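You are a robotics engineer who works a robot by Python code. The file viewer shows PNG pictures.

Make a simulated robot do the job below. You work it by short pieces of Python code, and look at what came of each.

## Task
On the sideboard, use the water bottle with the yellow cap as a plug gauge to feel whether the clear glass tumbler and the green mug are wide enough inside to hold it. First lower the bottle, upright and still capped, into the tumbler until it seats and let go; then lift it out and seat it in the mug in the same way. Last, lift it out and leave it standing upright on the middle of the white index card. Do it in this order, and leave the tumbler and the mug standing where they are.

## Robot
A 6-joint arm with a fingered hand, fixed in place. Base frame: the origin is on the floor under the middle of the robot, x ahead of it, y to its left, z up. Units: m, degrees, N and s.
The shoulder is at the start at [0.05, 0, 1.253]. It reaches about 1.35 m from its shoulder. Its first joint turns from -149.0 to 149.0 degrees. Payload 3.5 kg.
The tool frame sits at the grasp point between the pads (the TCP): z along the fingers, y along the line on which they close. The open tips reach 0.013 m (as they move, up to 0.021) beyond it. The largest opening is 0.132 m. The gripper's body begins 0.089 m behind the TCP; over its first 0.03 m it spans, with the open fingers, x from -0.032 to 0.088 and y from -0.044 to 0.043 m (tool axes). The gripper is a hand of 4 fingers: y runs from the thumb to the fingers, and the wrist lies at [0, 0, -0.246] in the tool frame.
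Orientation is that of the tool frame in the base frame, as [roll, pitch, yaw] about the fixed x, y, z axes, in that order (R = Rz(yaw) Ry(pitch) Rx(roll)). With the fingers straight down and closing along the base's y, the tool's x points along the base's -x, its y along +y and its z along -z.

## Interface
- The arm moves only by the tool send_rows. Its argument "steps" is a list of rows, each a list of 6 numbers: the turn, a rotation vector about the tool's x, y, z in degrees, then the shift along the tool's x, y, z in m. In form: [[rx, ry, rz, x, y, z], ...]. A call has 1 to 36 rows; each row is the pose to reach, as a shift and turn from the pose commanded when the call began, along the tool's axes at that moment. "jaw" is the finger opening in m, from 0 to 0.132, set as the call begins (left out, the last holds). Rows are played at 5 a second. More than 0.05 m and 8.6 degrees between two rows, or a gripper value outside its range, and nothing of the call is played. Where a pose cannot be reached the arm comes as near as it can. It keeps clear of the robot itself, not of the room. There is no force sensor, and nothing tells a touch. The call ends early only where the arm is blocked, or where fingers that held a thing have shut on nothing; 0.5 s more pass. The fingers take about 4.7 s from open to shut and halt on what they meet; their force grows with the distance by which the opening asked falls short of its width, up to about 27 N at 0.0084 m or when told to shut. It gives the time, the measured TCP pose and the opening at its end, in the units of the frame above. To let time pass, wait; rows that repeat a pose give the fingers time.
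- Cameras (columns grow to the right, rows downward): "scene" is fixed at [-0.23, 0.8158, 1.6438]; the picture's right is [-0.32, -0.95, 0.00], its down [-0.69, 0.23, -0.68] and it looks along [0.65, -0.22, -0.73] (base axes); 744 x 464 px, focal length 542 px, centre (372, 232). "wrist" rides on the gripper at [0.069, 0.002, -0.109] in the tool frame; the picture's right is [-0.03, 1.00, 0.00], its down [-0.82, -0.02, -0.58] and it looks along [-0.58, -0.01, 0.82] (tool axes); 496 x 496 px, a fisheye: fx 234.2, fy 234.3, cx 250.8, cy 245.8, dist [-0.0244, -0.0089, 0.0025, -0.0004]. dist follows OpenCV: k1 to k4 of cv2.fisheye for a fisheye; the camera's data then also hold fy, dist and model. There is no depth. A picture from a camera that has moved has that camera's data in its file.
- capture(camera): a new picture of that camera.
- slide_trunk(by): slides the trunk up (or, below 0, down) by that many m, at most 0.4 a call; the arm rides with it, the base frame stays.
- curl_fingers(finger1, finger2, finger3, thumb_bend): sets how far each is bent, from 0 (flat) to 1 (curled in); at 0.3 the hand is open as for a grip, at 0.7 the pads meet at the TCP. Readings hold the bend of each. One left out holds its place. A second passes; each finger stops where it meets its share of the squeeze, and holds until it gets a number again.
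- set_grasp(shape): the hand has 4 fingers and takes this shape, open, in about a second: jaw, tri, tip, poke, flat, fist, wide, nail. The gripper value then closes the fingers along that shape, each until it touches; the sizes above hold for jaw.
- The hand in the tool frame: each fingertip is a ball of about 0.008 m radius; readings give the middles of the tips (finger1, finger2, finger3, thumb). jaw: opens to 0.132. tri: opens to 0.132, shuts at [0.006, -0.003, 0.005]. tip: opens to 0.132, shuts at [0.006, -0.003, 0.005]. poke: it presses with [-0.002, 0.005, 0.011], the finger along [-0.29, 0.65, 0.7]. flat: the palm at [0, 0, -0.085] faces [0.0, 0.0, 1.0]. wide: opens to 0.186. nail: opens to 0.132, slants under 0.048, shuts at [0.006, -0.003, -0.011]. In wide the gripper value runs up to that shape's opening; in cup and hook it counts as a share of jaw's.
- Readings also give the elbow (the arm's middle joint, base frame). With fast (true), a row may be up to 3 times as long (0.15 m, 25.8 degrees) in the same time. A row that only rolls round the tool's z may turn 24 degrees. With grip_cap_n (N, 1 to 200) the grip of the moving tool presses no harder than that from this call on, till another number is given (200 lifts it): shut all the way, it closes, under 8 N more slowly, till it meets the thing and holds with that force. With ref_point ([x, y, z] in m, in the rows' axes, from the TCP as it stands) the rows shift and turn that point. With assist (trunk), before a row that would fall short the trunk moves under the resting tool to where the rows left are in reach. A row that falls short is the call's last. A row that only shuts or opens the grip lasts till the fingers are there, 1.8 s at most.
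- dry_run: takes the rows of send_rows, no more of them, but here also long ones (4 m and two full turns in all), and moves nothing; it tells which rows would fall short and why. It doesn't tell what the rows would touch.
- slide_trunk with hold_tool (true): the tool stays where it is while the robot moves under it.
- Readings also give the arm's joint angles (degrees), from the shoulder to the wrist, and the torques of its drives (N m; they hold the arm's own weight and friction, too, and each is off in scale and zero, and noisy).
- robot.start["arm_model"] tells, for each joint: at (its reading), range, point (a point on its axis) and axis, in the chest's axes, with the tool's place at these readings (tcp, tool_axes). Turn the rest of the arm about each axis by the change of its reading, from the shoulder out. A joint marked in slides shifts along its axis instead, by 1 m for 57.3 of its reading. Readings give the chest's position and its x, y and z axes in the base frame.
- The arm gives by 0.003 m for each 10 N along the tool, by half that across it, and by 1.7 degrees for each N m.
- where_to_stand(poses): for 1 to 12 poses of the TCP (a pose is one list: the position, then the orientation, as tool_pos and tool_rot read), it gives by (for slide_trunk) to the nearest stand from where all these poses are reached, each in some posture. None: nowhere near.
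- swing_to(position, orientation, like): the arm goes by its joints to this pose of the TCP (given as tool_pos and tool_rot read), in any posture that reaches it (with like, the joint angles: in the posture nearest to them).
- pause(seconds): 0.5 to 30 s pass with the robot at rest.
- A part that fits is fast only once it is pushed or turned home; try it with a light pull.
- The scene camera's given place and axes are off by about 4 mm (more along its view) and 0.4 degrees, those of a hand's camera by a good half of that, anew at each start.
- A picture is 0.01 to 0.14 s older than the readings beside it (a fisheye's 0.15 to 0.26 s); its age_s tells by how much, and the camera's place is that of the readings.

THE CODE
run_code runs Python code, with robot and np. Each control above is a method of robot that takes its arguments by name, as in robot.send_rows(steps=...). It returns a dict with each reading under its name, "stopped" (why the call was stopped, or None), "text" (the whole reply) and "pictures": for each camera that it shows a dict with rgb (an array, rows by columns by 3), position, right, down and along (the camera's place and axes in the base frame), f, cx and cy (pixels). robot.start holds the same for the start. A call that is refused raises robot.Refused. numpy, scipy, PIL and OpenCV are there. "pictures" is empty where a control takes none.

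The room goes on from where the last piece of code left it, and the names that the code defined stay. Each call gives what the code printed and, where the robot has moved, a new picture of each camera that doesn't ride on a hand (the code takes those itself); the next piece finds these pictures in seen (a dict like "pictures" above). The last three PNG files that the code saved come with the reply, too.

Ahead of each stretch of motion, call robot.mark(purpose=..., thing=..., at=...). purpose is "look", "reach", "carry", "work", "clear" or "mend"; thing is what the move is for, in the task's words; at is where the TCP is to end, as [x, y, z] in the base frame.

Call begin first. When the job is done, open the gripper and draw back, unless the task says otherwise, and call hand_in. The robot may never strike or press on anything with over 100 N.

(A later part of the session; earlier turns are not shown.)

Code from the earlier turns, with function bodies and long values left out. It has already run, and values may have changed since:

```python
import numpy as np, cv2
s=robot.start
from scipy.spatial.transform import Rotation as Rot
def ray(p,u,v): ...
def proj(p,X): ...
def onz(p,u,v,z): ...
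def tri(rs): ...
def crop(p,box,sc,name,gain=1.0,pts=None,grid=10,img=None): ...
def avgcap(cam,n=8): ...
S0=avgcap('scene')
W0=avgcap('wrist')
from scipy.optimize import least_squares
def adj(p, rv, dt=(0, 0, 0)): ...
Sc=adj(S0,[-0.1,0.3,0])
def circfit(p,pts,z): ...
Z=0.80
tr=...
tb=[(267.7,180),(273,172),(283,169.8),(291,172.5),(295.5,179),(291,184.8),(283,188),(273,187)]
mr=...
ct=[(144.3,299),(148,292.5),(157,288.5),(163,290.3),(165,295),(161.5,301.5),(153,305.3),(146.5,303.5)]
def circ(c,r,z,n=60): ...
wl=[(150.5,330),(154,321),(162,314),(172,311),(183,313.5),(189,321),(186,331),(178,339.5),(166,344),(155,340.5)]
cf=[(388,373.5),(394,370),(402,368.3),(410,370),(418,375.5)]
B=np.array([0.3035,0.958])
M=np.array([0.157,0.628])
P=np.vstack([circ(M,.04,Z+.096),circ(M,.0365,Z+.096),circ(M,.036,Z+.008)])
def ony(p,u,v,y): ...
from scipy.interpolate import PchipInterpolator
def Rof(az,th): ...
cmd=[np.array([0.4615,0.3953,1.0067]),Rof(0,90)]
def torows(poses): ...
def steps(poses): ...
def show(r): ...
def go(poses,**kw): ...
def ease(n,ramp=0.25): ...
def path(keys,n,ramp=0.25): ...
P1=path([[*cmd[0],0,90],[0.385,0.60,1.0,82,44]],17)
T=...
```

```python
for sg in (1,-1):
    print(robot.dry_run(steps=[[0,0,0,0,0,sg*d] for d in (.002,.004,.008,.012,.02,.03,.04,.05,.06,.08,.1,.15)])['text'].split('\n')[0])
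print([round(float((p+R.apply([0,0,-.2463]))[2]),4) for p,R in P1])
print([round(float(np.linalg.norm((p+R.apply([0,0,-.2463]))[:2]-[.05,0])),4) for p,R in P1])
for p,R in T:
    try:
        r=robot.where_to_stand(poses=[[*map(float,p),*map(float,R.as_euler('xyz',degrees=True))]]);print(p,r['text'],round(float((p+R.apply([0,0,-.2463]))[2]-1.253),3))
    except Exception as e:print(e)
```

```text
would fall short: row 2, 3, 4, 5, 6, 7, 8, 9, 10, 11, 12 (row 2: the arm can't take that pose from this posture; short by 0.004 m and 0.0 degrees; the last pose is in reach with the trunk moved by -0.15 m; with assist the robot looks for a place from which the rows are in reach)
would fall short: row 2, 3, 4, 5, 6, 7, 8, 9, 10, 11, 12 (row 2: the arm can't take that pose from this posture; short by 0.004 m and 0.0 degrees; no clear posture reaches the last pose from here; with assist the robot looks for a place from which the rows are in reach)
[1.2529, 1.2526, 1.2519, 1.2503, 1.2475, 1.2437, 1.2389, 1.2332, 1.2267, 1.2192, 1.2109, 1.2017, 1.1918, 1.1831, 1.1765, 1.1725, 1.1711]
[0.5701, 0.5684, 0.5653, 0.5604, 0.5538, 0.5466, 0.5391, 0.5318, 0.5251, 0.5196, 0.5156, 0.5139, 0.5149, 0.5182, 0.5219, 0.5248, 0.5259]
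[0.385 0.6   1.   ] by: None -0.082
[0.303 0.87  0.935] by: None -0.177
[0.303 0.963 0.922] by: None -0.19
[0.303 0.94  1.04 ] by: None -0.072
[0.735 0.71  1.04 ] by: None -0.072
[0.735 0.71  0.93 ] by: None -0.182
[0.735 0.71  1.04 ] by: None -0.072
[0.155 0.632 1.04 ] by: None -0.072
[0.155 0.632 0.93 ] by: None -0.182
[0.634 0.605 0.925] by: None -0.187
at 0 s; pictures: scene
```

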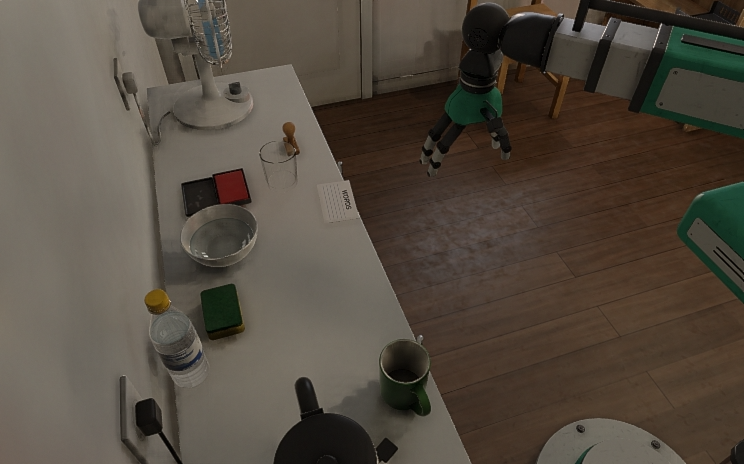

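```python
LW=0.2463
def wristz(): return float((cmd[0]+cmd[1].apply([0,0,-LW]))[2])
def path(keys,n,ramp=0.25):
    # keys: x,y,az,th at constant wrist height
    K=np.array(keys,float);d=np.diff(K,axis=0);wz=wristz()
    L=np.r_[0,np.cumsum(np.sqrt((d[:,:2]**2).sum(1)+((d[:,2:]*0.004)**2).sum(1)))]
    Q=PchipInterpolator(L/L[-1],K)(ease(n,ramp))
    return [(np.array([q[0],q[1],wz-LW*np.sin(np.radians(q[3]))]),Rof(q[2],q[3])) for q in Q]
P1=path([[*cmd[0][:2],0,90],[0.38,0.62,85,44]],17)
d=robot.dry_run(steps=torows(P1));print(steps(P1),d['text'])
if 'would fall short: row' not in d['text']:
    robot.mark(purpose='reach',thing='water bottle with the yellow cap',at=[float(v) for v in P1[-1][0]])
    r1=go(P1,jaw=0.105)
    S1=avgcap('scene');W1=avgcap('wrist')
    crop(W1,(0,0,496,496),2,'a.png',1.4,grid=50)
```

```text
(np.float64(0.02095709864356041), np.float64(7.570603155417442)) every row is in reach
fingertips at the last pose, as now bent (base frame): [[0.306, 0.617, 1.066], [0.308, 0.642, 1.092], [0.455, 0.63, 1.092], [0.453, 0.605, 1.066]]
stopped None
clock 3.9
tool_pos [0.3812, 0.6186, 1.0835]
tool_rot [-179.8, 46.0, -95.0]
opening 0.1054
bend [0.38, 0.38, 0.38, 0.38]
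fingertips [[0.0184, 0.0599, 0.0061], [-0.0185, 0.0601, 0.0055], [-0.0183, -0.0596, 0.0068], [0.0179, -0.0595, 0.0043]]
joint angles [-54.7, 0.0, 1.8, 1.8, 27.5, -51.5, -130.0]
joint torques [0.31, 0.05, -0.25, -0.23, 0.47, 0.66, -0.01]
trunk travel left (down, up) [-0.918, 0.052]
err [ 0.0012 -0.0014  0.0016] [-0.01 -0.14 -0.14]
noise 0.69041896
noise 3.3207328
at 4 s; pictures: scene, a.png
```

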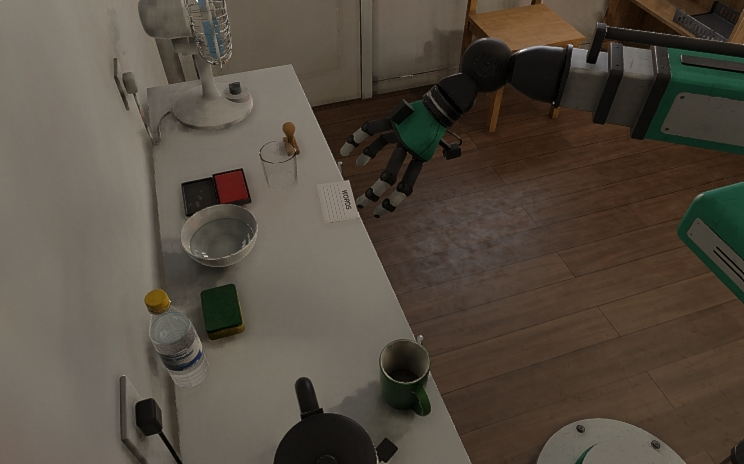

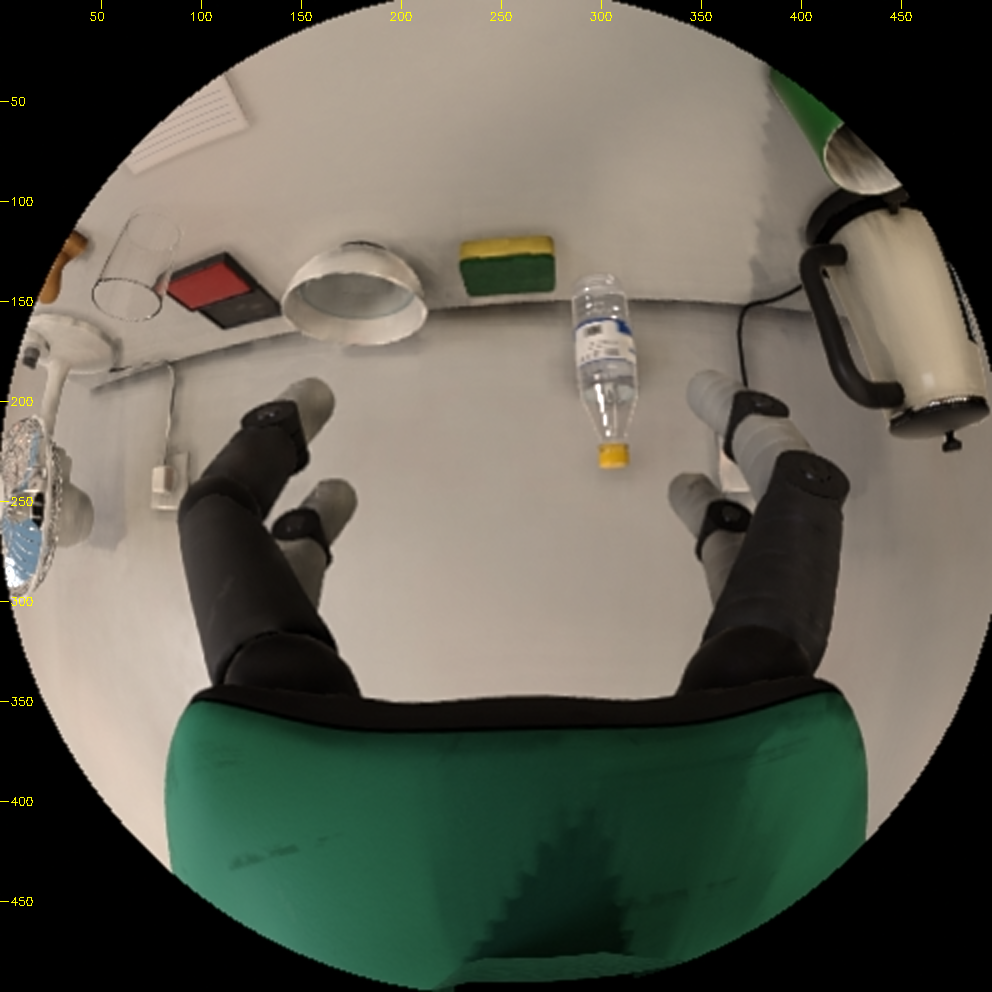

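```python
W1=avgcap('wrist',24)
crop(W1,(30,25,160,175),7,'a.png',1.4)
crop(W1,(220,105,340,245),8,'b.png',1.4)
crop(W1,(370,20,496,235),5,'c.png',1.4)
```

```text
noise 3.4939523
at 4 s; pictures: a.png, b.png, c.png
```

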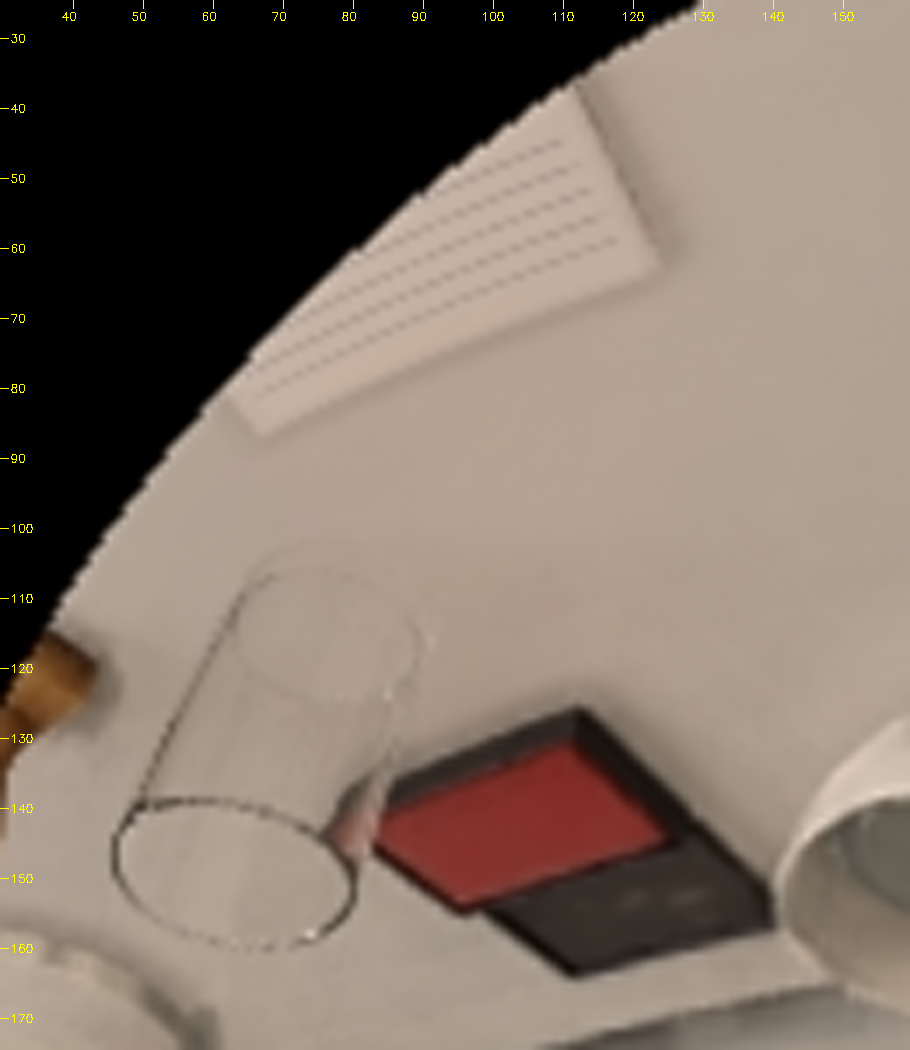

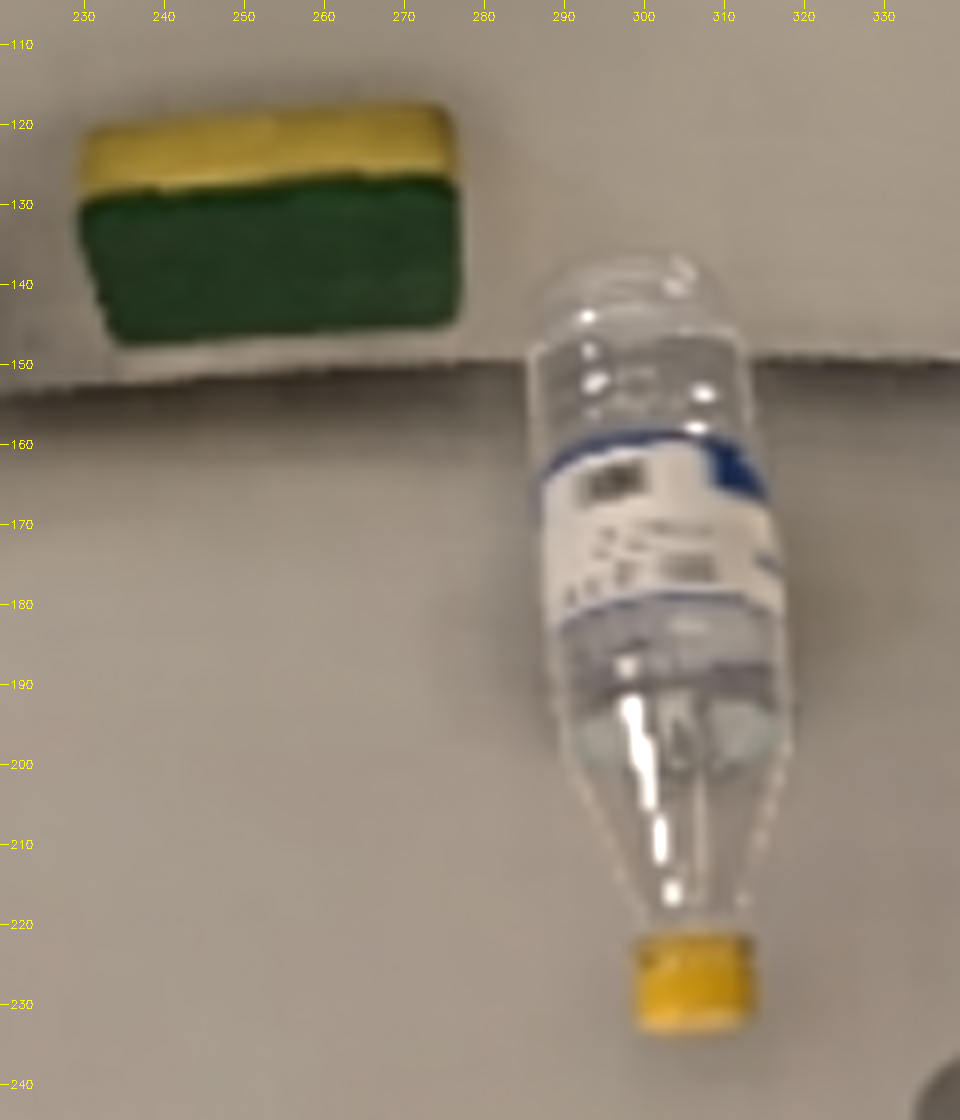

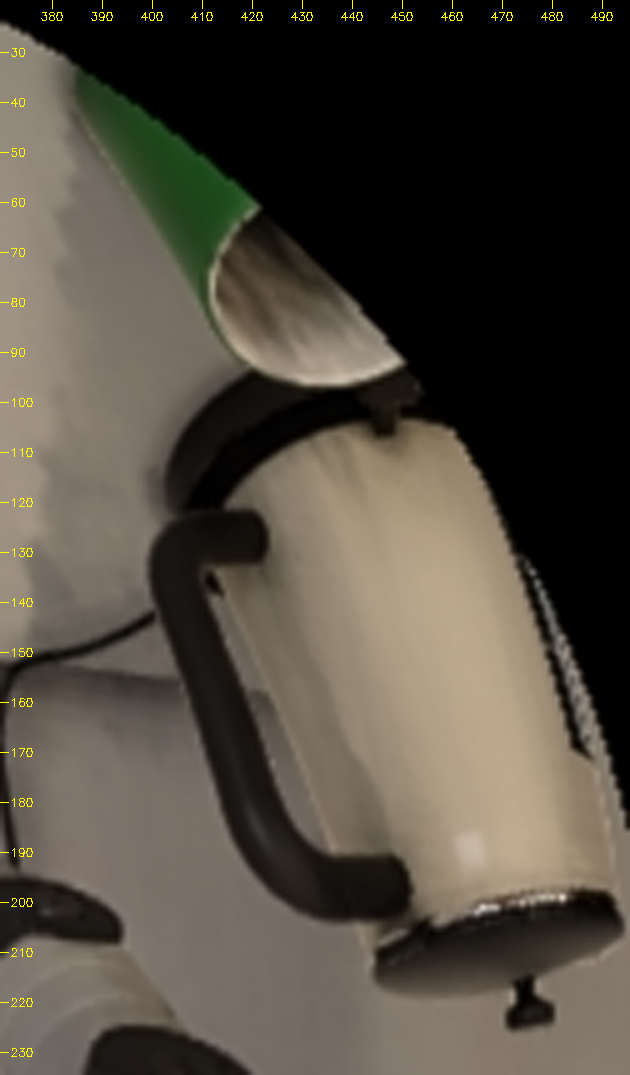

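```python
def RM(r): return Rot.from_euler('xyz',r['tool_rot'],degrees=True)
def tips(r): return np.array(r['tool_pos'])+RM(r).apply(r['fingertips'])
def ballpts(p,C,rad=0.008,n=24):
    out=[]
    for c in np.atleast_2d(C):
        d=c-p['position'];d/=np.linalg.norm(d);e1=np.cross(d,[0.3,0.2,1]);e1/=np.linalg.norm(e1);e2=np.cross(d,e1)
        a=np.linspace(0,2*np.pi,n,endpoint=False)
        out.append(proj(p,c+rad*(np.outer(np.cos(a),e1)+np.outer(np.sin(a),e2))));out.append(proj(p,c))
    return np.vstack(out)
S1c=adj(S1,[-0.1,0.3,0])
crop(S1c,(325,85,475,230),7,'a.png',2.0,pts=ballpts(S1c,tips(r1)))
crop(W1,(110,170,400,290),4,'b.png',1.4,pts=ballpts(W1,tips(r1)))
crop(Sc,(410,110,530,190),8,'c.png',2.0,pts=ballpts(Sc,tips(s)))
```

```text
at 4 s; pictures: a.png, b.png, c.png
```

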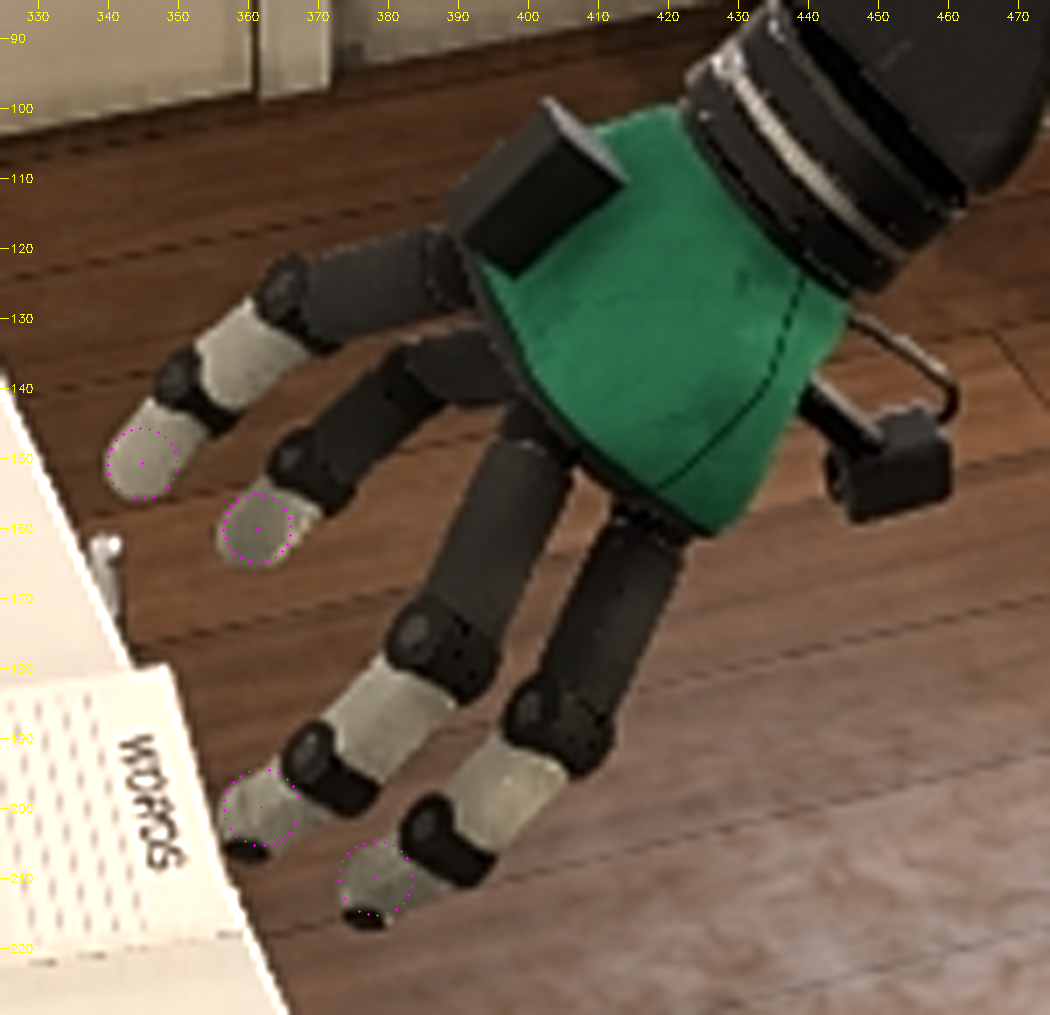

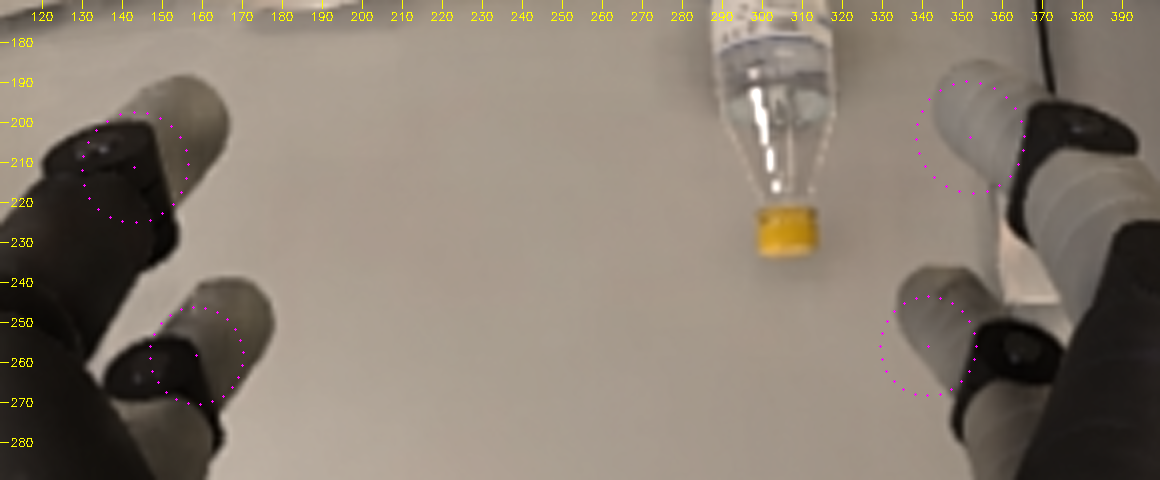

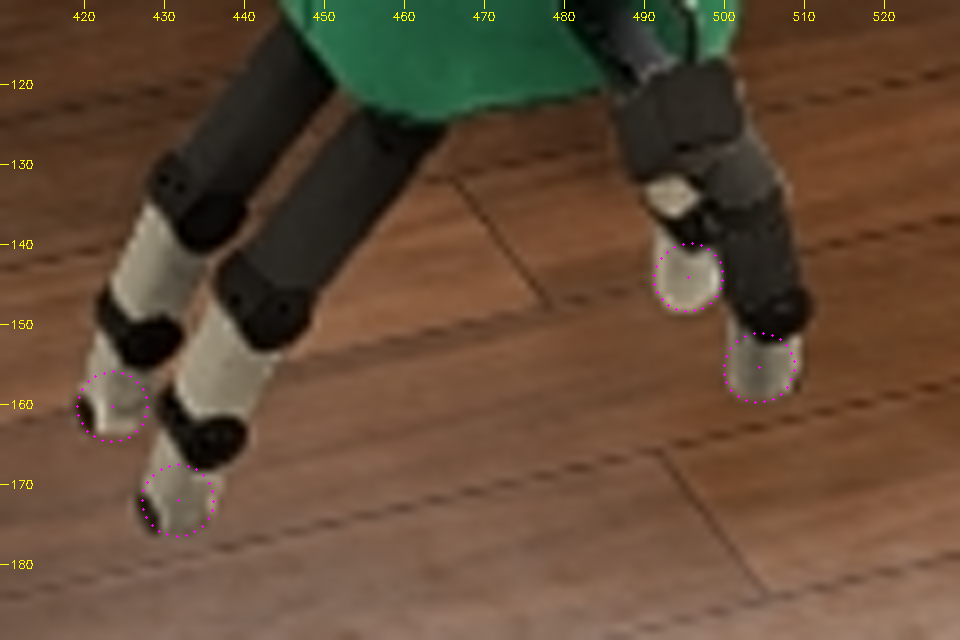

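```python
views={'S':S0,'W0':W0,'W1':W1}
reads={'W0':s,'W1':r1}
def nomtips(h,z=0.0055): return np.array([[.018,h,z],[-.018,h,z],[-.018,-h,z],[.018,-h,z]])
toolobs=[('S','W0',nomtips(.074,.005),[(431.5,172),(423.7,159.7),(495.2,144.2),(504.8,155.2)],.6),
 ('S','W1',nomtips(.0603),[(378.2,211),(361.2,201),(344.8,150.5),(360.7,160.3)],.6),
 ('W1','W1',nomtips(.0603),[(356.5,198),(345.5,248),(166,250.5),(153.5,201)],1.5)]
ptobs={'cardFB':{'S':(316.3,184.3),'W1':(66.7,87.2)},'cardNB':{'S':(324,222.7),'W1':(124.5,63)},
'inkb':{'S':(250.9,201.7),'W0':(423.7,265.5),'W1':(112.3,125.3)},'rNF':{'S':(247.5,197.5),'W0':(426.5,270),'W1':(111.3,130.5)},
'rNB':{'S':(219.5,203),'W0':(442.7,267),'W1':(125.3,144.7)},'rFB':{'S':(213.7,175.7),'W0':(427.3,297),'W1':(95.7,154)},
'lid':{'S':(180.7,182.7),'W0':(442.5,292.5),'W1':(111.7,164.2)},'cap':{'S':(154.7,297),'W1':(305.7,232.2)},
'sock1':{'S':(129.5,109.5),'W0':(459.5,348)}}
def px(box,sc,L): return [((x+.5)/sc-.5+box[0],(y+.5)/sc-.5+box[1]) for x,y in L]
cobs={'trim':{'S':tr,'W1':px((30,25),7,[(114,855),(122,825),(145,805),(195,801),(255,811),(310,835),(345,865),(354,890),(340,920),(290,946),(235,946),(180,930),(135,897)])},
'tfloor':{'S':tb,'W1':px((30,25),7,[(237,620),(262,578),(345,572),(400,605),(418,645),(390,692),(345,698),(270,675)])},
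'mrim':{'S':mr,'W1':px((370,20),5,[(255,205),(228,231),(213,262),(208,295),(219,332),(250,365),(290,383),(335,387),(375,379),(402,364)])}}
c0={'trim':[.735,.706,.89,.039],'tfloor':[.735,.706,.808,.032],'mrim':[.157,.628,.896,.04]}
coax=[('trim','tfloor')]
def BA(verbose=True):
    wv=[k for k in reads];pn=list(ptobs);cn=list(cobs)
    x0=np.r_[np.zeros(12+6*len(wv)),np.concatenate([tri([ray(views[v],*q) for v,q in ptobs[n].items()])[0] for n in pn]),np.concatenate([c0[n] for n in cn])]
    def unpack(x):
        cams={'S':adj(views['S'],x[:3],x[3:6])};poses={}
        for i,k in enumerate(wv):
            e=x[12+6*i:18+6*i];dR=Rot.from_rotvec(np.radians(e[:3]));t=np.array(reads[k]['tool_pos'])
            poses[k]=(t+e[3:],dR*RM(reads[k]))
            if k in views:
                c=adj(views[k],x[6:9],x[9:12])
                for a in('right','down','along'):c[a]=dR.apply(c[a])
                c['position']=t+e[3:]+dR.apply(c['position']-t);cams[k]=c
        o=12+6*len(wv)
        P={n:x[o+3*i:o+3*i+3] for i,n in enumerate(pn)};o+=3*len(pn)
        C={n:x[o+4*i:o+4*i+4] for i,n in enumerate(cn)}
        return cams,poses,P,C
    def f(x,lab=False):
        cams,poses,P,C=unpack(x);R=[('prior',np.r_[x[:3]/.35,x[3:6]/[.004,.004,.007],x[6:9]/.25,x[9:12]/[.0025,.0025,.004]])]
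        for i,k in enumerate(wv):R.append(('pose'+k,np.r_[x[12+6*i:15+6*i]/.1,x[15+6*i:18+6*i]/.0008]))
        for v,k,X,uv,sg in toolobs:R.append(('tips'+v+k,((proj(cams[v],poses[k][0]+poses[k][1].apply(X))-uv)/sg).ravel()))
        for n in pn:
            for v,q in ptobs[n].items():R.append((n+v,(proj(cams[v],P[n])[0]-q)/.5))
        for n in cn:
            for v,q in cobs[n].items():
                E=proj(cams[v],circ(C[n],C[n][3],C[n][2],180));q=np.array(q)
                j=np.argmin(((q[:,None]-E[None])**2).sum(2),1);t=E[(j+1)%180]-E[j-1];t/=np.linalg.norm(t,axis=1)[:,None]
                d=q-E[j];R.append((n+v,(d[:,0]*t[:,1]-d[:,1]*t[:,0])/.5))
        for a,b in coax:R.append(('coax',(C[a][:2]-C[b][:2])/.0002))
        R.append(('flat',np.array([P['cardFB'][2]-P['cardNB'][2],P['cardFB'][2]-P['inkb'][2]])/.001))
        return R if lab else np.concatenate([r for _,r in R])
    sol=least_squares(f,x0,x_scale='jac',loss='soft_l1',f_scale=1.5)
    cams,poses,P,C=unpack(sol.x)
    if verbose:
        print('scene',sol.x[:6].round(4),'wrist',sol.x[6:12].round(4))
        print({n:round(float(np.sqrt(np.mean(r**2))),1) for n,r in f(sol.x,True)})
        for n in P:print(n,P[n].round(4))
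        for n in C:print(n,C[n].round(4))
    return sol.x,cams,poses,P,C
np.set_printoptions(suppress=True)
xb,cams,poses,PP,CC=BA()
def cS(p):return adj(p,xb[:3],xb[3:6])
def cW(p):return adj(p,xb[6:9],xb[9:12])
def profile(p,uv,c):
    out=[]
    for q in uv:
        o,d=ray(p,*q);t=((c[:2]-o[:2])@d[:2])/(d[:2]@d[:2]);X=o+t*d
        n=np.array([d[1],-d[0]]);n/=np.linalg.norm(n)
        out.append((round(float(X[2]),4),round(float((X[:2]-c[:2])@n),4)))
    return out
print(profile(cams['W1'],px((220,105),8,[(528,360),(752,360),(543,600),(785,600),(556,720),(794,720),(575,790),(783,790),(610,860),(760,860),(640,915),(748,915),(632,945),(756,945)]),PP['cap']))
print('kettle knob',tri([ray(cams['S'],326,464),ray(cams['W1'],475.5,223.5)]))
```

```text
scene [-0.213   0.1307 -0.0665  0.0035 -0.0021 -0.0001] wrist [ 0.0693 -0.1209  0.0002 -0.0041  0.0053 -0.0043]
{'prior': 0.9, 'poseW0': 0.4, 'poseW1': 0.5, 'tipsSW0': 0.3, 'tipsSW1': 0.6, 'tipsW1W1': 0.5, 'cardFBS': 0.7, 'cardFBW1': 0.8, 'cardNBS': 0.4, 'cardNBW1': 0.3, 'inkbS': 0.2, 'inkbW0': 0.5, 'inkbW1': 0.1, 'rNFS': 0.3, 'rNFW0': 0.4, 'rNFW1': 0.7, 'rNBS': 0.8, 'rNBW0': 1.6, 'rNBW1': 0.2, 'rFBS': 0.4, 'rFBW0': 0.7, 'rFBW1': 0.1, 'lidS': 0.7, 'lidW0': 0.2, 'lidW1': 0.6, 'capS': 0.5, 'capW1': 0.8, 'sock1S': 0.3, 'sock1W0': 0.4, 'trimS': 0.7, 'trimW1': 0.8, 'tfloorS': 0.7, 'tfloorW1': 0.8, 'mrimS': 0.4, 'mrimW1': 0.5, 'coax': 0.0, 'flat': 0.2}
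cardFB [0.7003 0.6331 0.8008]
cardNB [0.5743 0.6483 0.8008]
inkb [0.6894 0.7862 0.8005]
rNF [0.6943 0.7917 0.8099]
rNB [0.6934 0.8533 0.8116]
rFB [0.7932 0.8535 0.8112]
lid [0.7971 0.9293 0.8053]
cap [0.3063 0.9582 1.0134]
sock1 [0.8936 0.9922 0.9579]
trim [0.7323 0.7065 0.8915 0.0389]
tfloor [0.7323 0.7065 0.8095 0.0317]
mrim [0.1574 0.6262 0.8953 0.0398]
[(0.8152, 0.0298), (0.822, -0.0353), (0.8943, 0.0316), (0.8998, -0.035), (0.9301, 0.0305), (0.9349, -0.0335), (0.9502, 0.0267), (0.9542, -0.0286), (0.9701, 0.0187), (0.9727, -0.0208), (0.9854, 0.0118), (0.9872, -0.0164), (0.9933, 0.0144), (0.9954, -0.0179)]
kettle knob (array([-0.00749835,  0.78845491,  1.03824999]), [9.187469505085828e-05, 9.187469505097525e-05])
at 4 s; pictures: none, as the robot has not moved
```

```python
def trunk(by):
    r=robot.slide_trunk(by=float(by));cmd[0]=cmd[0]+[0,0,by];show(r)
    if r['stopped']:print(r['text'])
    return r
def ok(P):
    d=robot.dry_run(steps=torows(P));print(steps(P),d['text'].split('\n')[0]);return 'every row is in reach' in d['text']
P2=path([[*cmd[0][:2],85,44],[0.3055,0.87,90,35]],11)
if ok(P2):
    robot.mark(purpose='reach',thing='water bottle with the yellow cap',at=[0.3055,0.87,0.932])
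    r=go(P2)
    r2=trunk(0.932-cmd[0][2])
    S2=avgcap('scene');W2=avgcap('wrist',20)
    crop(W2,(0,0,496,496),2,'a.png',1.4,grid=50)
    crop(W2,(190,85,320,345),5,'b.png',1.4)
    crop(cS(S2),(180,230,380,390),5,'c.png',1.8,pts=ballpts(cS(S2),tips(r2)))
```

```text
(np.float64(0.03175160316345498), np.float64(1.2445223109984558)) every row is in reach
stopped None
clock 6.4
tool_pos [0.3063, 0.8695, 1.1104]
tool_rot [-179.7, 54.9, -89.7]
opening 0.1054
bend [0.38, 0.38, 0.38, 0.38]
fingertips [[0.0184, 0.0599, 0.0061], [-0.0185, 0.0601, 0.0055], [-0.0183, -0.0596, 0.0068], [0.0179, -0.0595, 0.0043]]
joint angles [-69.0, 0.0, 6.8, 6.8, 27.0, -40.3, -123.9]
joint torques [0.58, 0.06, -0.25, -0.2, 0.38, 0.84, -0.04]
trunk travel left (down, up) [-0.918, 0.052]
err [ 0.0008 -0.0005 -0.0013] [-0.1  -0.17  0.05]
stopped None
clock 8.9
tool_pos [0.3062, 0.8698, 0.932]
tool_rot [-179.7, 54.9, -89.7]
opening 0.1054
bend [0.38, 0.38, 0.38, 0.38]
fingertips [[0.0184, 0.0599, 0.0061], [-0.0185, 0.0601, 0.0055], [-0.0183, -0.0596, 0.0068], [0.0179, -0.0595, 0.0043]]
joint angles [-69.0, 0.0, 6.8, 6.8, 27.0, -40.3, -123.8]
joint torques [-0.51, 0.05, 0.11, 0.16, 0.24, 0.68, 0.03]
trunk travel left (down, up) [-0.739, 0.231]
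err [ 0.0007 -0.0002  0.    ] [-0.1  -0.17  0.05]
noise 0.69029486
noise 2.510212
at 9 s; pictures: scene, a.png, b.png, c.png
```

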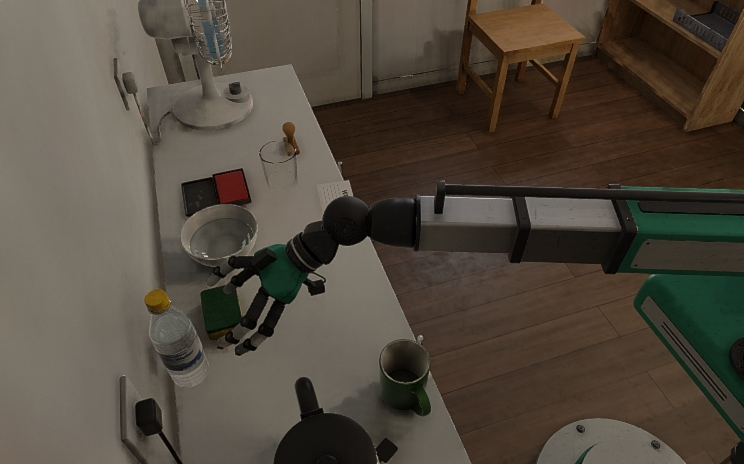

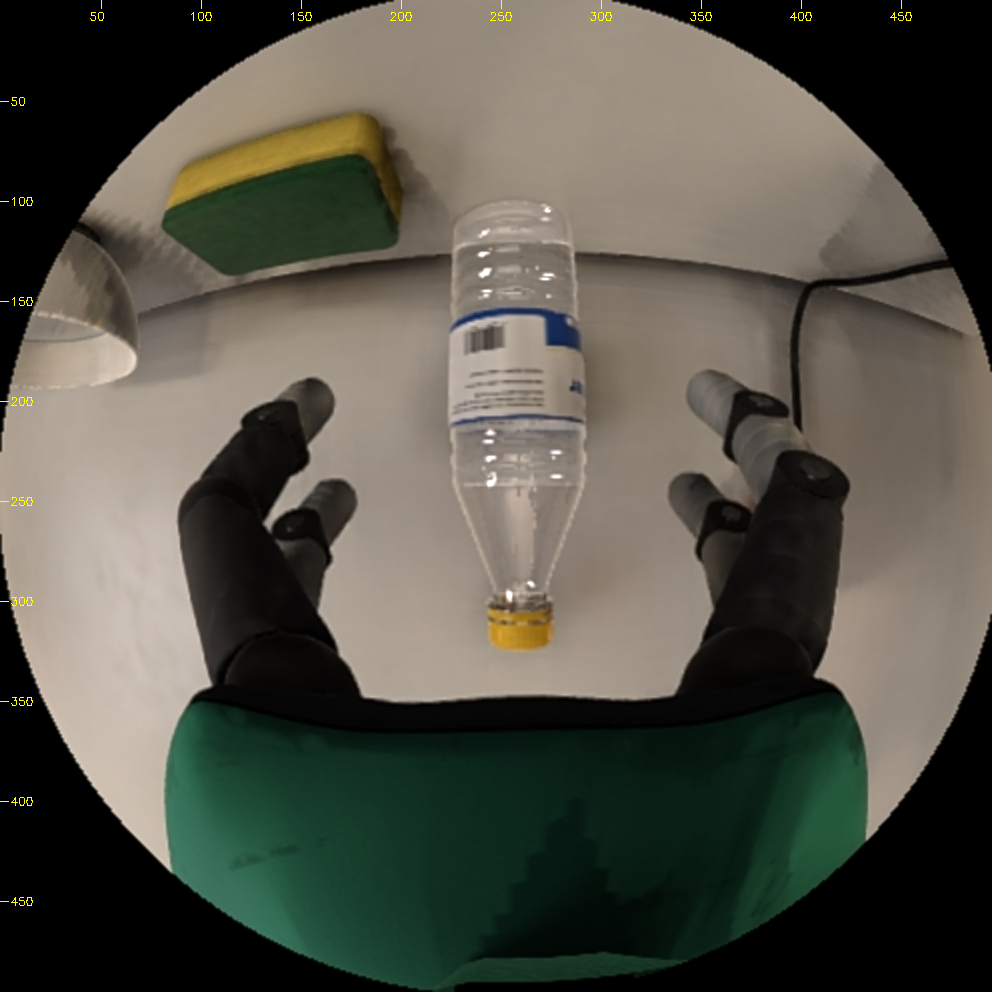

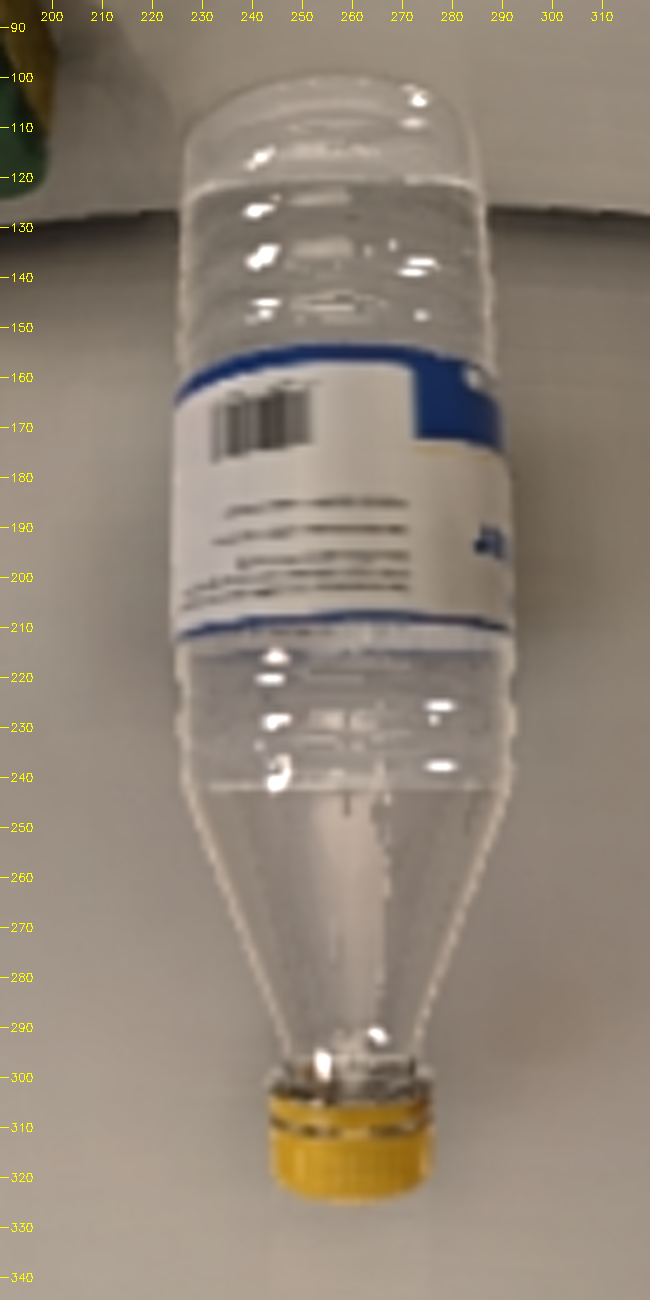

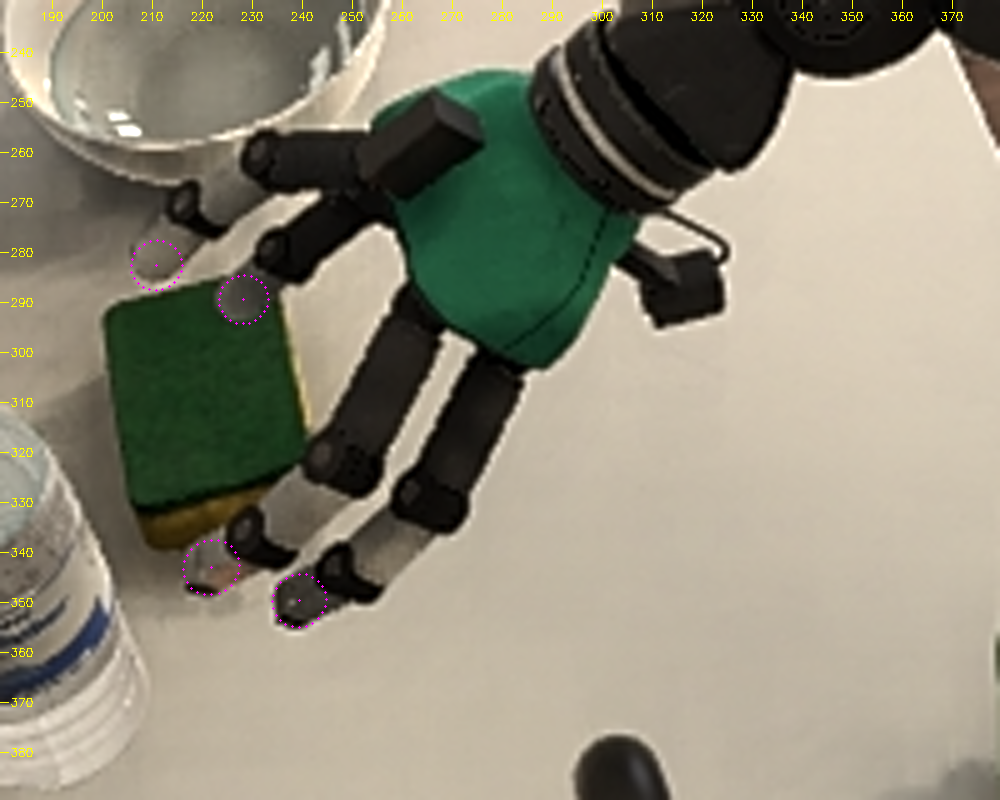

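```python
views['W2']=W2;reads['W2']=r2
toolobs.append(('S','W2',nomtips(.0603),[(239.3,350),(221.5,343),(211,281.3),(228.2,289.2)],.6))
cobs['capt']={'S':ct,'W2':px((190,85),5,[(274,1176),(290,1191),(320,1199),(352,1201),(385,1198),(415,1188),(432,1168)]),'W1':px((220,105),8,[(637,1022),(655,1032),(690,1034),(730,1031),(753,1018)])}
c0['capt']=[.306,.958,1.013,.0145]
xb,cams,poses,PP,CC=BA()
sil=px((190,85),5,[(180,200),(486,195),(179,300),(494,300),(173,430),(506,430),(171,550),(514,550),(173,620),(515,620),(176,720),(517,720),(181,780),(513,780),(191,820),(503,820),(207,860),(491,860),(240,940),(460,940),(282,1040),(420,1040),(270,1140),(434,1140)])
pr=profile(cams['W2'],sil,CC['capt'])
for a,b in zip(pr[::2],pr[1::2]):print(round((a[0]+b[0])/2,4),'r',round((a[1]-b[1])/2,4),'off',round((a[1]+b[1])/2,4))
print(circfit(cams['W2'],px((190,85),5,[(188,140),(215,108),(270,82),(340,73),(410,80),(455,105),(477,145)]),.804))
print(poses['W2'][0])
```

```text
scene [-0.2549  0.0232 -0.0977  0.0055 -0.0029  0.0007] wrist [ 0.0236  0.036  -0.0284 -0.0044  0.005  -0.004 ]
{'prior': 1.0, 'poseW0': 0.6, 'poseW1': 0.4, 'poseW2': 0.5, 'tipsSW0': 0.4, 'tipsSW1': 0.5, 'tipsW1W1': 0.6, 'tipsSW2': 0.6, 'cardFBS': 0.8, 'cardFBW1': 0.9, 'cardNBS': 0.5, 'cardNBW1': 0.3, 'inkbS': 0.2, 'inkbW0': 0.6, 'inkbW1': 0.1, 'rNFS': 0.3, 'rNFW0': 0.4, 'rNFW1': 0.8, 'rNBS': 0.8, 'rNBW0': 1.5, 'rNBW1': 0.2, 'rFBS': 0.5, 'rFBW0': 0.7, 'rFBW1': 0.1, 'lidS': 0.6, 'lidW0': 0.1, 'lidW1': 0.6, 'capS': 0.4, 'capW1': 0.7, 'sock1S': 0.3, 'sock1W0': 0.4, 'trimS': 0.7, 'trimW1': 0.8, 'tfloorS': 0.7, 'tfloorW1': 0.8, 'mrimS': 0.4, 'mrimW1': 0.4, 'captS': 0.7, 'captW2': 1.0, 'captW1': 0.6, 'coax': 0.0, 'flat': 0.2}
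cardFB [0.6984 0.6339 0.8024]
cardNB [0.5728 0.6488 0.8024]
inkb [0.6873 0.7866 0.8021]
rNF [0.6923 0.7921 0.8115]
rNB [0.6912 0.8535 0.8132]
rFB [0.7906 0.8538 0.813 ]
lid [0.7943 0.9295 0.8072]
cap [0.305  0.9573 1.0146]
sock1 [0.8905 0.9922 0.9595]
trim [0.73   0.7071 0.8929 0.0388]
tfloor [0.73   0.7071 0.8112 0.0316]
mrim [0.1572 0.6257 0.8961 0.0397]
capt [0.3035 0.9565 1.0162 0.0149]
0.8185 r 0.0319 off -0.0003
0.8432 r 0.0318 off -0.0003
0.8715 r 0.0325 off -0.0002
0.8956 r 0.0328 off -0.0002
0.9092 r 0.0324 off -0.0002
0.928 r 0.0321 off -0.0003
0.9391 r 0.0312 off -0.0001
0.9466 r 0.0293 off 0.0
0.9541 r 0.0267 off -0.0003
0.9692 r 0.0208 off -0.0002
0.9887 r 0.0132 off -0.0001
1.0086 r 0.0159 off -0.0
[0.3026 0.9575 0.0309 0.0004]
[0.30682746 0.86983111 0.93136612]
at 9 s; pictures: none, as the robot has not moved
```

```python
robot.mark(purpose='reach',thing='water bottle with the yellow cap',at=[0.302,0.958,0.924])
r=trunk(-0.008)
P3=path([[*cmd[0][:2],90,35],[0.3017,0.958,90,35]],7,0.35)
if ok(P3):
    r3=go(P3,jaw=0.088)
    S3=avgcap('scene');W3=avgcap('wrist',20)
    Bc=np.array([.3033,.957])
    crop(cW(W3),(0,0,496,496),2,'a.png',1.4,grid=50,pts=np.vstack([proj(cW(W3),np.vstack([circ(Bc,.0315,.806),circ(Bc,.0315,.9),circ(Bc,.015,1.016)])),ballpts(cW(W3),tips(r3))]))
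    crop(cS(S3),(120,250,290,400),6,'c.png',1.8,pts=ballpts(cS(S3),tips(r3)))
```

```text
stopped None
clock 9.6
tool_pos [0.3072, 0.8703, 0.9236]
tool_rot [-179.8, 55.0, -89.6]
opening 0.1054
bend [0.38, 0.38, 0.38, 0.38]
fingertips [[0.0184, 0.0599, 0.0061], [-0.0185, 0.0601, 0.0055], [-0.0183, -0.0596, 0.0068], [0.0179, -0.0595, 0.0043]]
joint angles [-69.1, 0.0, 6.7, 6.7, 27.0, -40.2, -123.9]
joint torques [0.03, 0.05, -0.23, -0.23, 0.35, 0.83, -0.03]
trunk travel left (down, up) [-0.731, 0.239]
err [ 0.0017  0.0003 -0.0004] [ 0.   -0.11  0.24]
(np.float64(0.019013296717706043), np.float64(0.0)) every row is in reach
stopped None
clock 11.3
tool_pos [0.3032, 0.9568, 0.9243]
tool_rot [-179.8, 55.0, -89.6]
opening 0.0858
bend [0.44, 0.44, 0.44, 0.45]
fingertips [[0.0188, 0.0507, 0.0061], [-0.0176, 0.051, 0.0063], [-0.0178, -0.0516, 0.0056], [0.0172, -0.0525, 0.0041]]
joint angles [-71.5, 0.0, 9.1, 9.1, 24.4, -39.1, -120.4]
joint torques [-0.32, 0.05, -0.53, -0.45, 0.34, 0.84, -0.05]
trunk travel left (down, up) [-0.731, 0.239]
err [ 0.0015 -0.0012  0.0003] [ 0.   -0.11  0.24]
noise 0.69045746
noise 2.535464
at 11 s; pictures: scene, a.png, c.png
```

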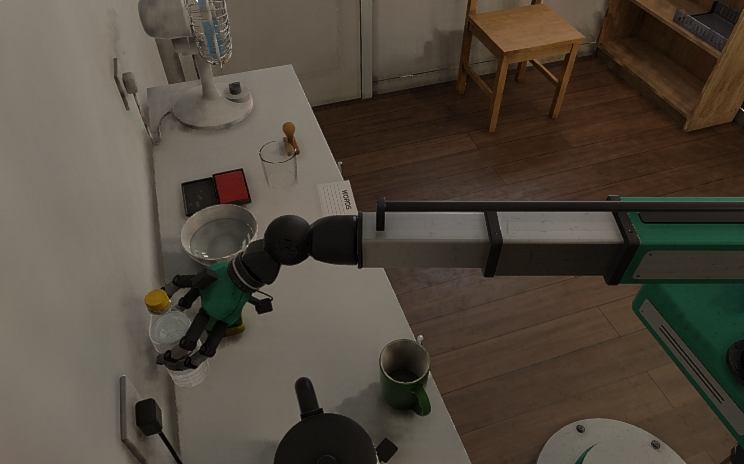

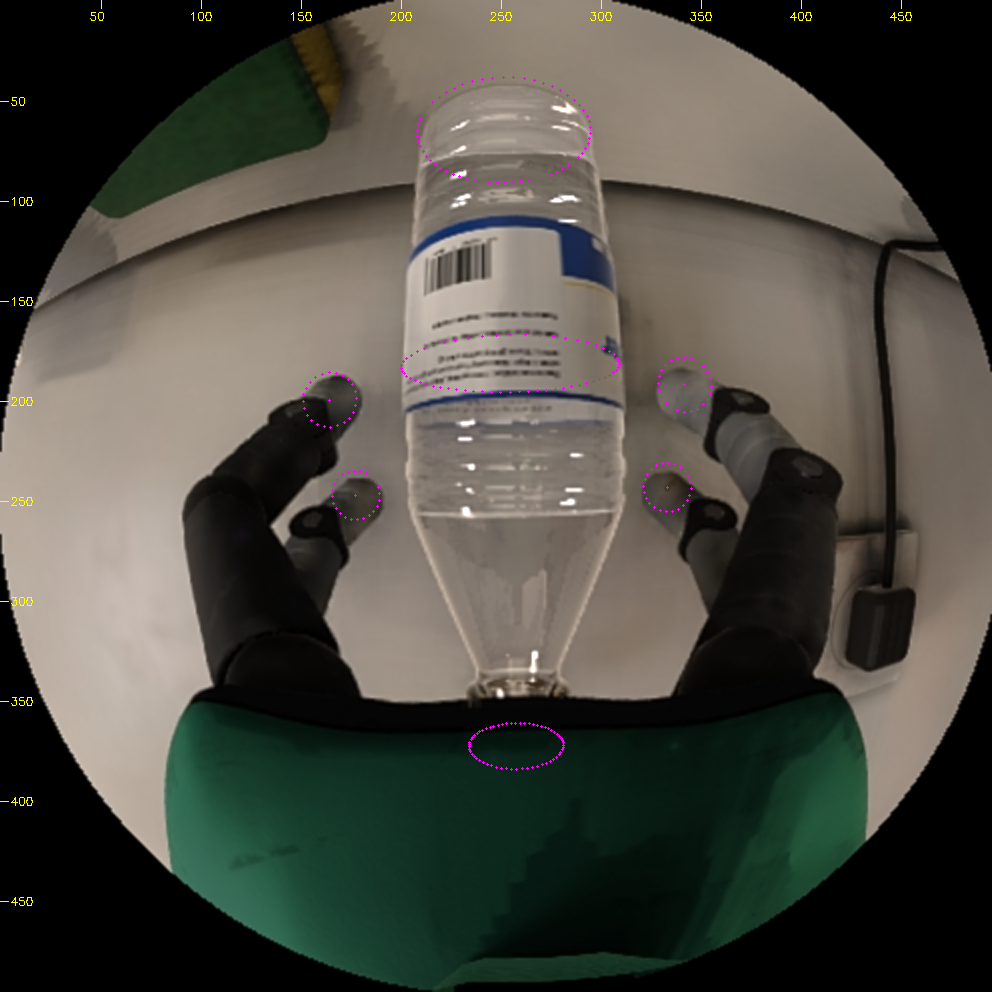

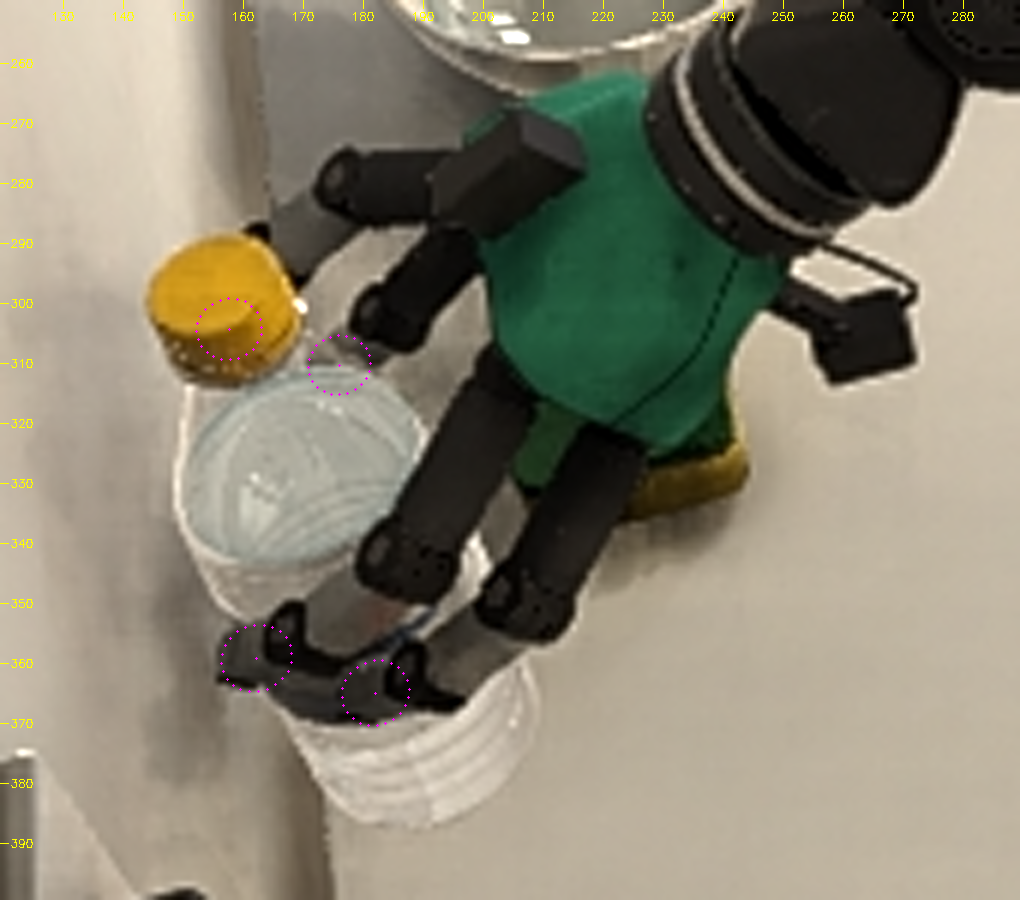

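```python
g=(cmd[0]+[-0.0012,0.002,0],cmd[1])
r4=go([g]*8,jaw=0.053)
S4=avgcap('scene');W4=avgcap('wrist',20)
crop(cW(W4),(0,0,496,496),2,'a.png',1.4,grid=50,pts=np.vstack([proj(cW(W4),np.vstack([circ(Bc,.0315,.806),circ(Bc,.0315,.9),circ(Bc,.015,1.016)])),ballpts(cW(W4),tips(r4))]))
crop(cS(S4),(120,250,290,400),6,'c.png',1.8)
def capc(p,box):
    x0,y0,x1,y1=box;im=p['rgb'][y0:y1,x0:x1].astype(np.float32);im=cv2.resize(im,None,fx=4,fy=4,interpolation=cv2.INTER_LINEAR)
    m=((im[...,2]<0.42*im[...,0])&(im[...,1]>0.55*im[...,0])&(im[...,1]<0.9*im[...,0])&(im[...,0]>35)).astype(np.uint8)
    n,l,st,c=cv2.connectedComponentsWithStats(m);i=1+np.argmax(st[1:,4])
    h=cv2.convexHull(np.argwhere(l==i)[:,::-1].astype(np.int32));M=cv2.moments(h)
    return np.array([(M['m10']/M['m00']+.5)/4-.5+x0,(M['m01']/M['m00']+.5)/4-.5+y0]),M['m00']/16
for S in(S0,S3,S4):print(capc(S,(135,275,185,325)))
```

```text
stopped None
clock 13.4
tool_pos [0.3006, 0.9611, 0.9247]
tool_rot [-179.7, 54.9, -89.6]
opening 0.0558
bend [0.53, 0.56, 0.55, 0.52]
fingertips [[0.0185, 0.0354, 0.005], [-0.0176, 0.0317, 0.0044], [-0.0176, -0.0329, 0.0052], [0.019, -0.0379, 0.0049]]
joint angles [-71.7, 0.0, 9.1, 9.1, 24.1, -39.1, -120.2]
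joint torques [-0.7, 0.06, -1.29, -1.31, 0.15, 0.14, 0.08]
trunk travel left (down, up) [-0.731, 0.239]
err [0.0001 0.0011 0.0007] [-0.1  -0.17  0.15]
noise 0.6903033
noise 3.5299106
(array([156.83194094, 300.84732046]), 432.96875)
(array([157.32594095, 300.4880719 ]), 462.1875)
(array([157.51112304, 300.67984942]), 443.78125)
at 13 s; pictures: scene, a.png, c.png
```

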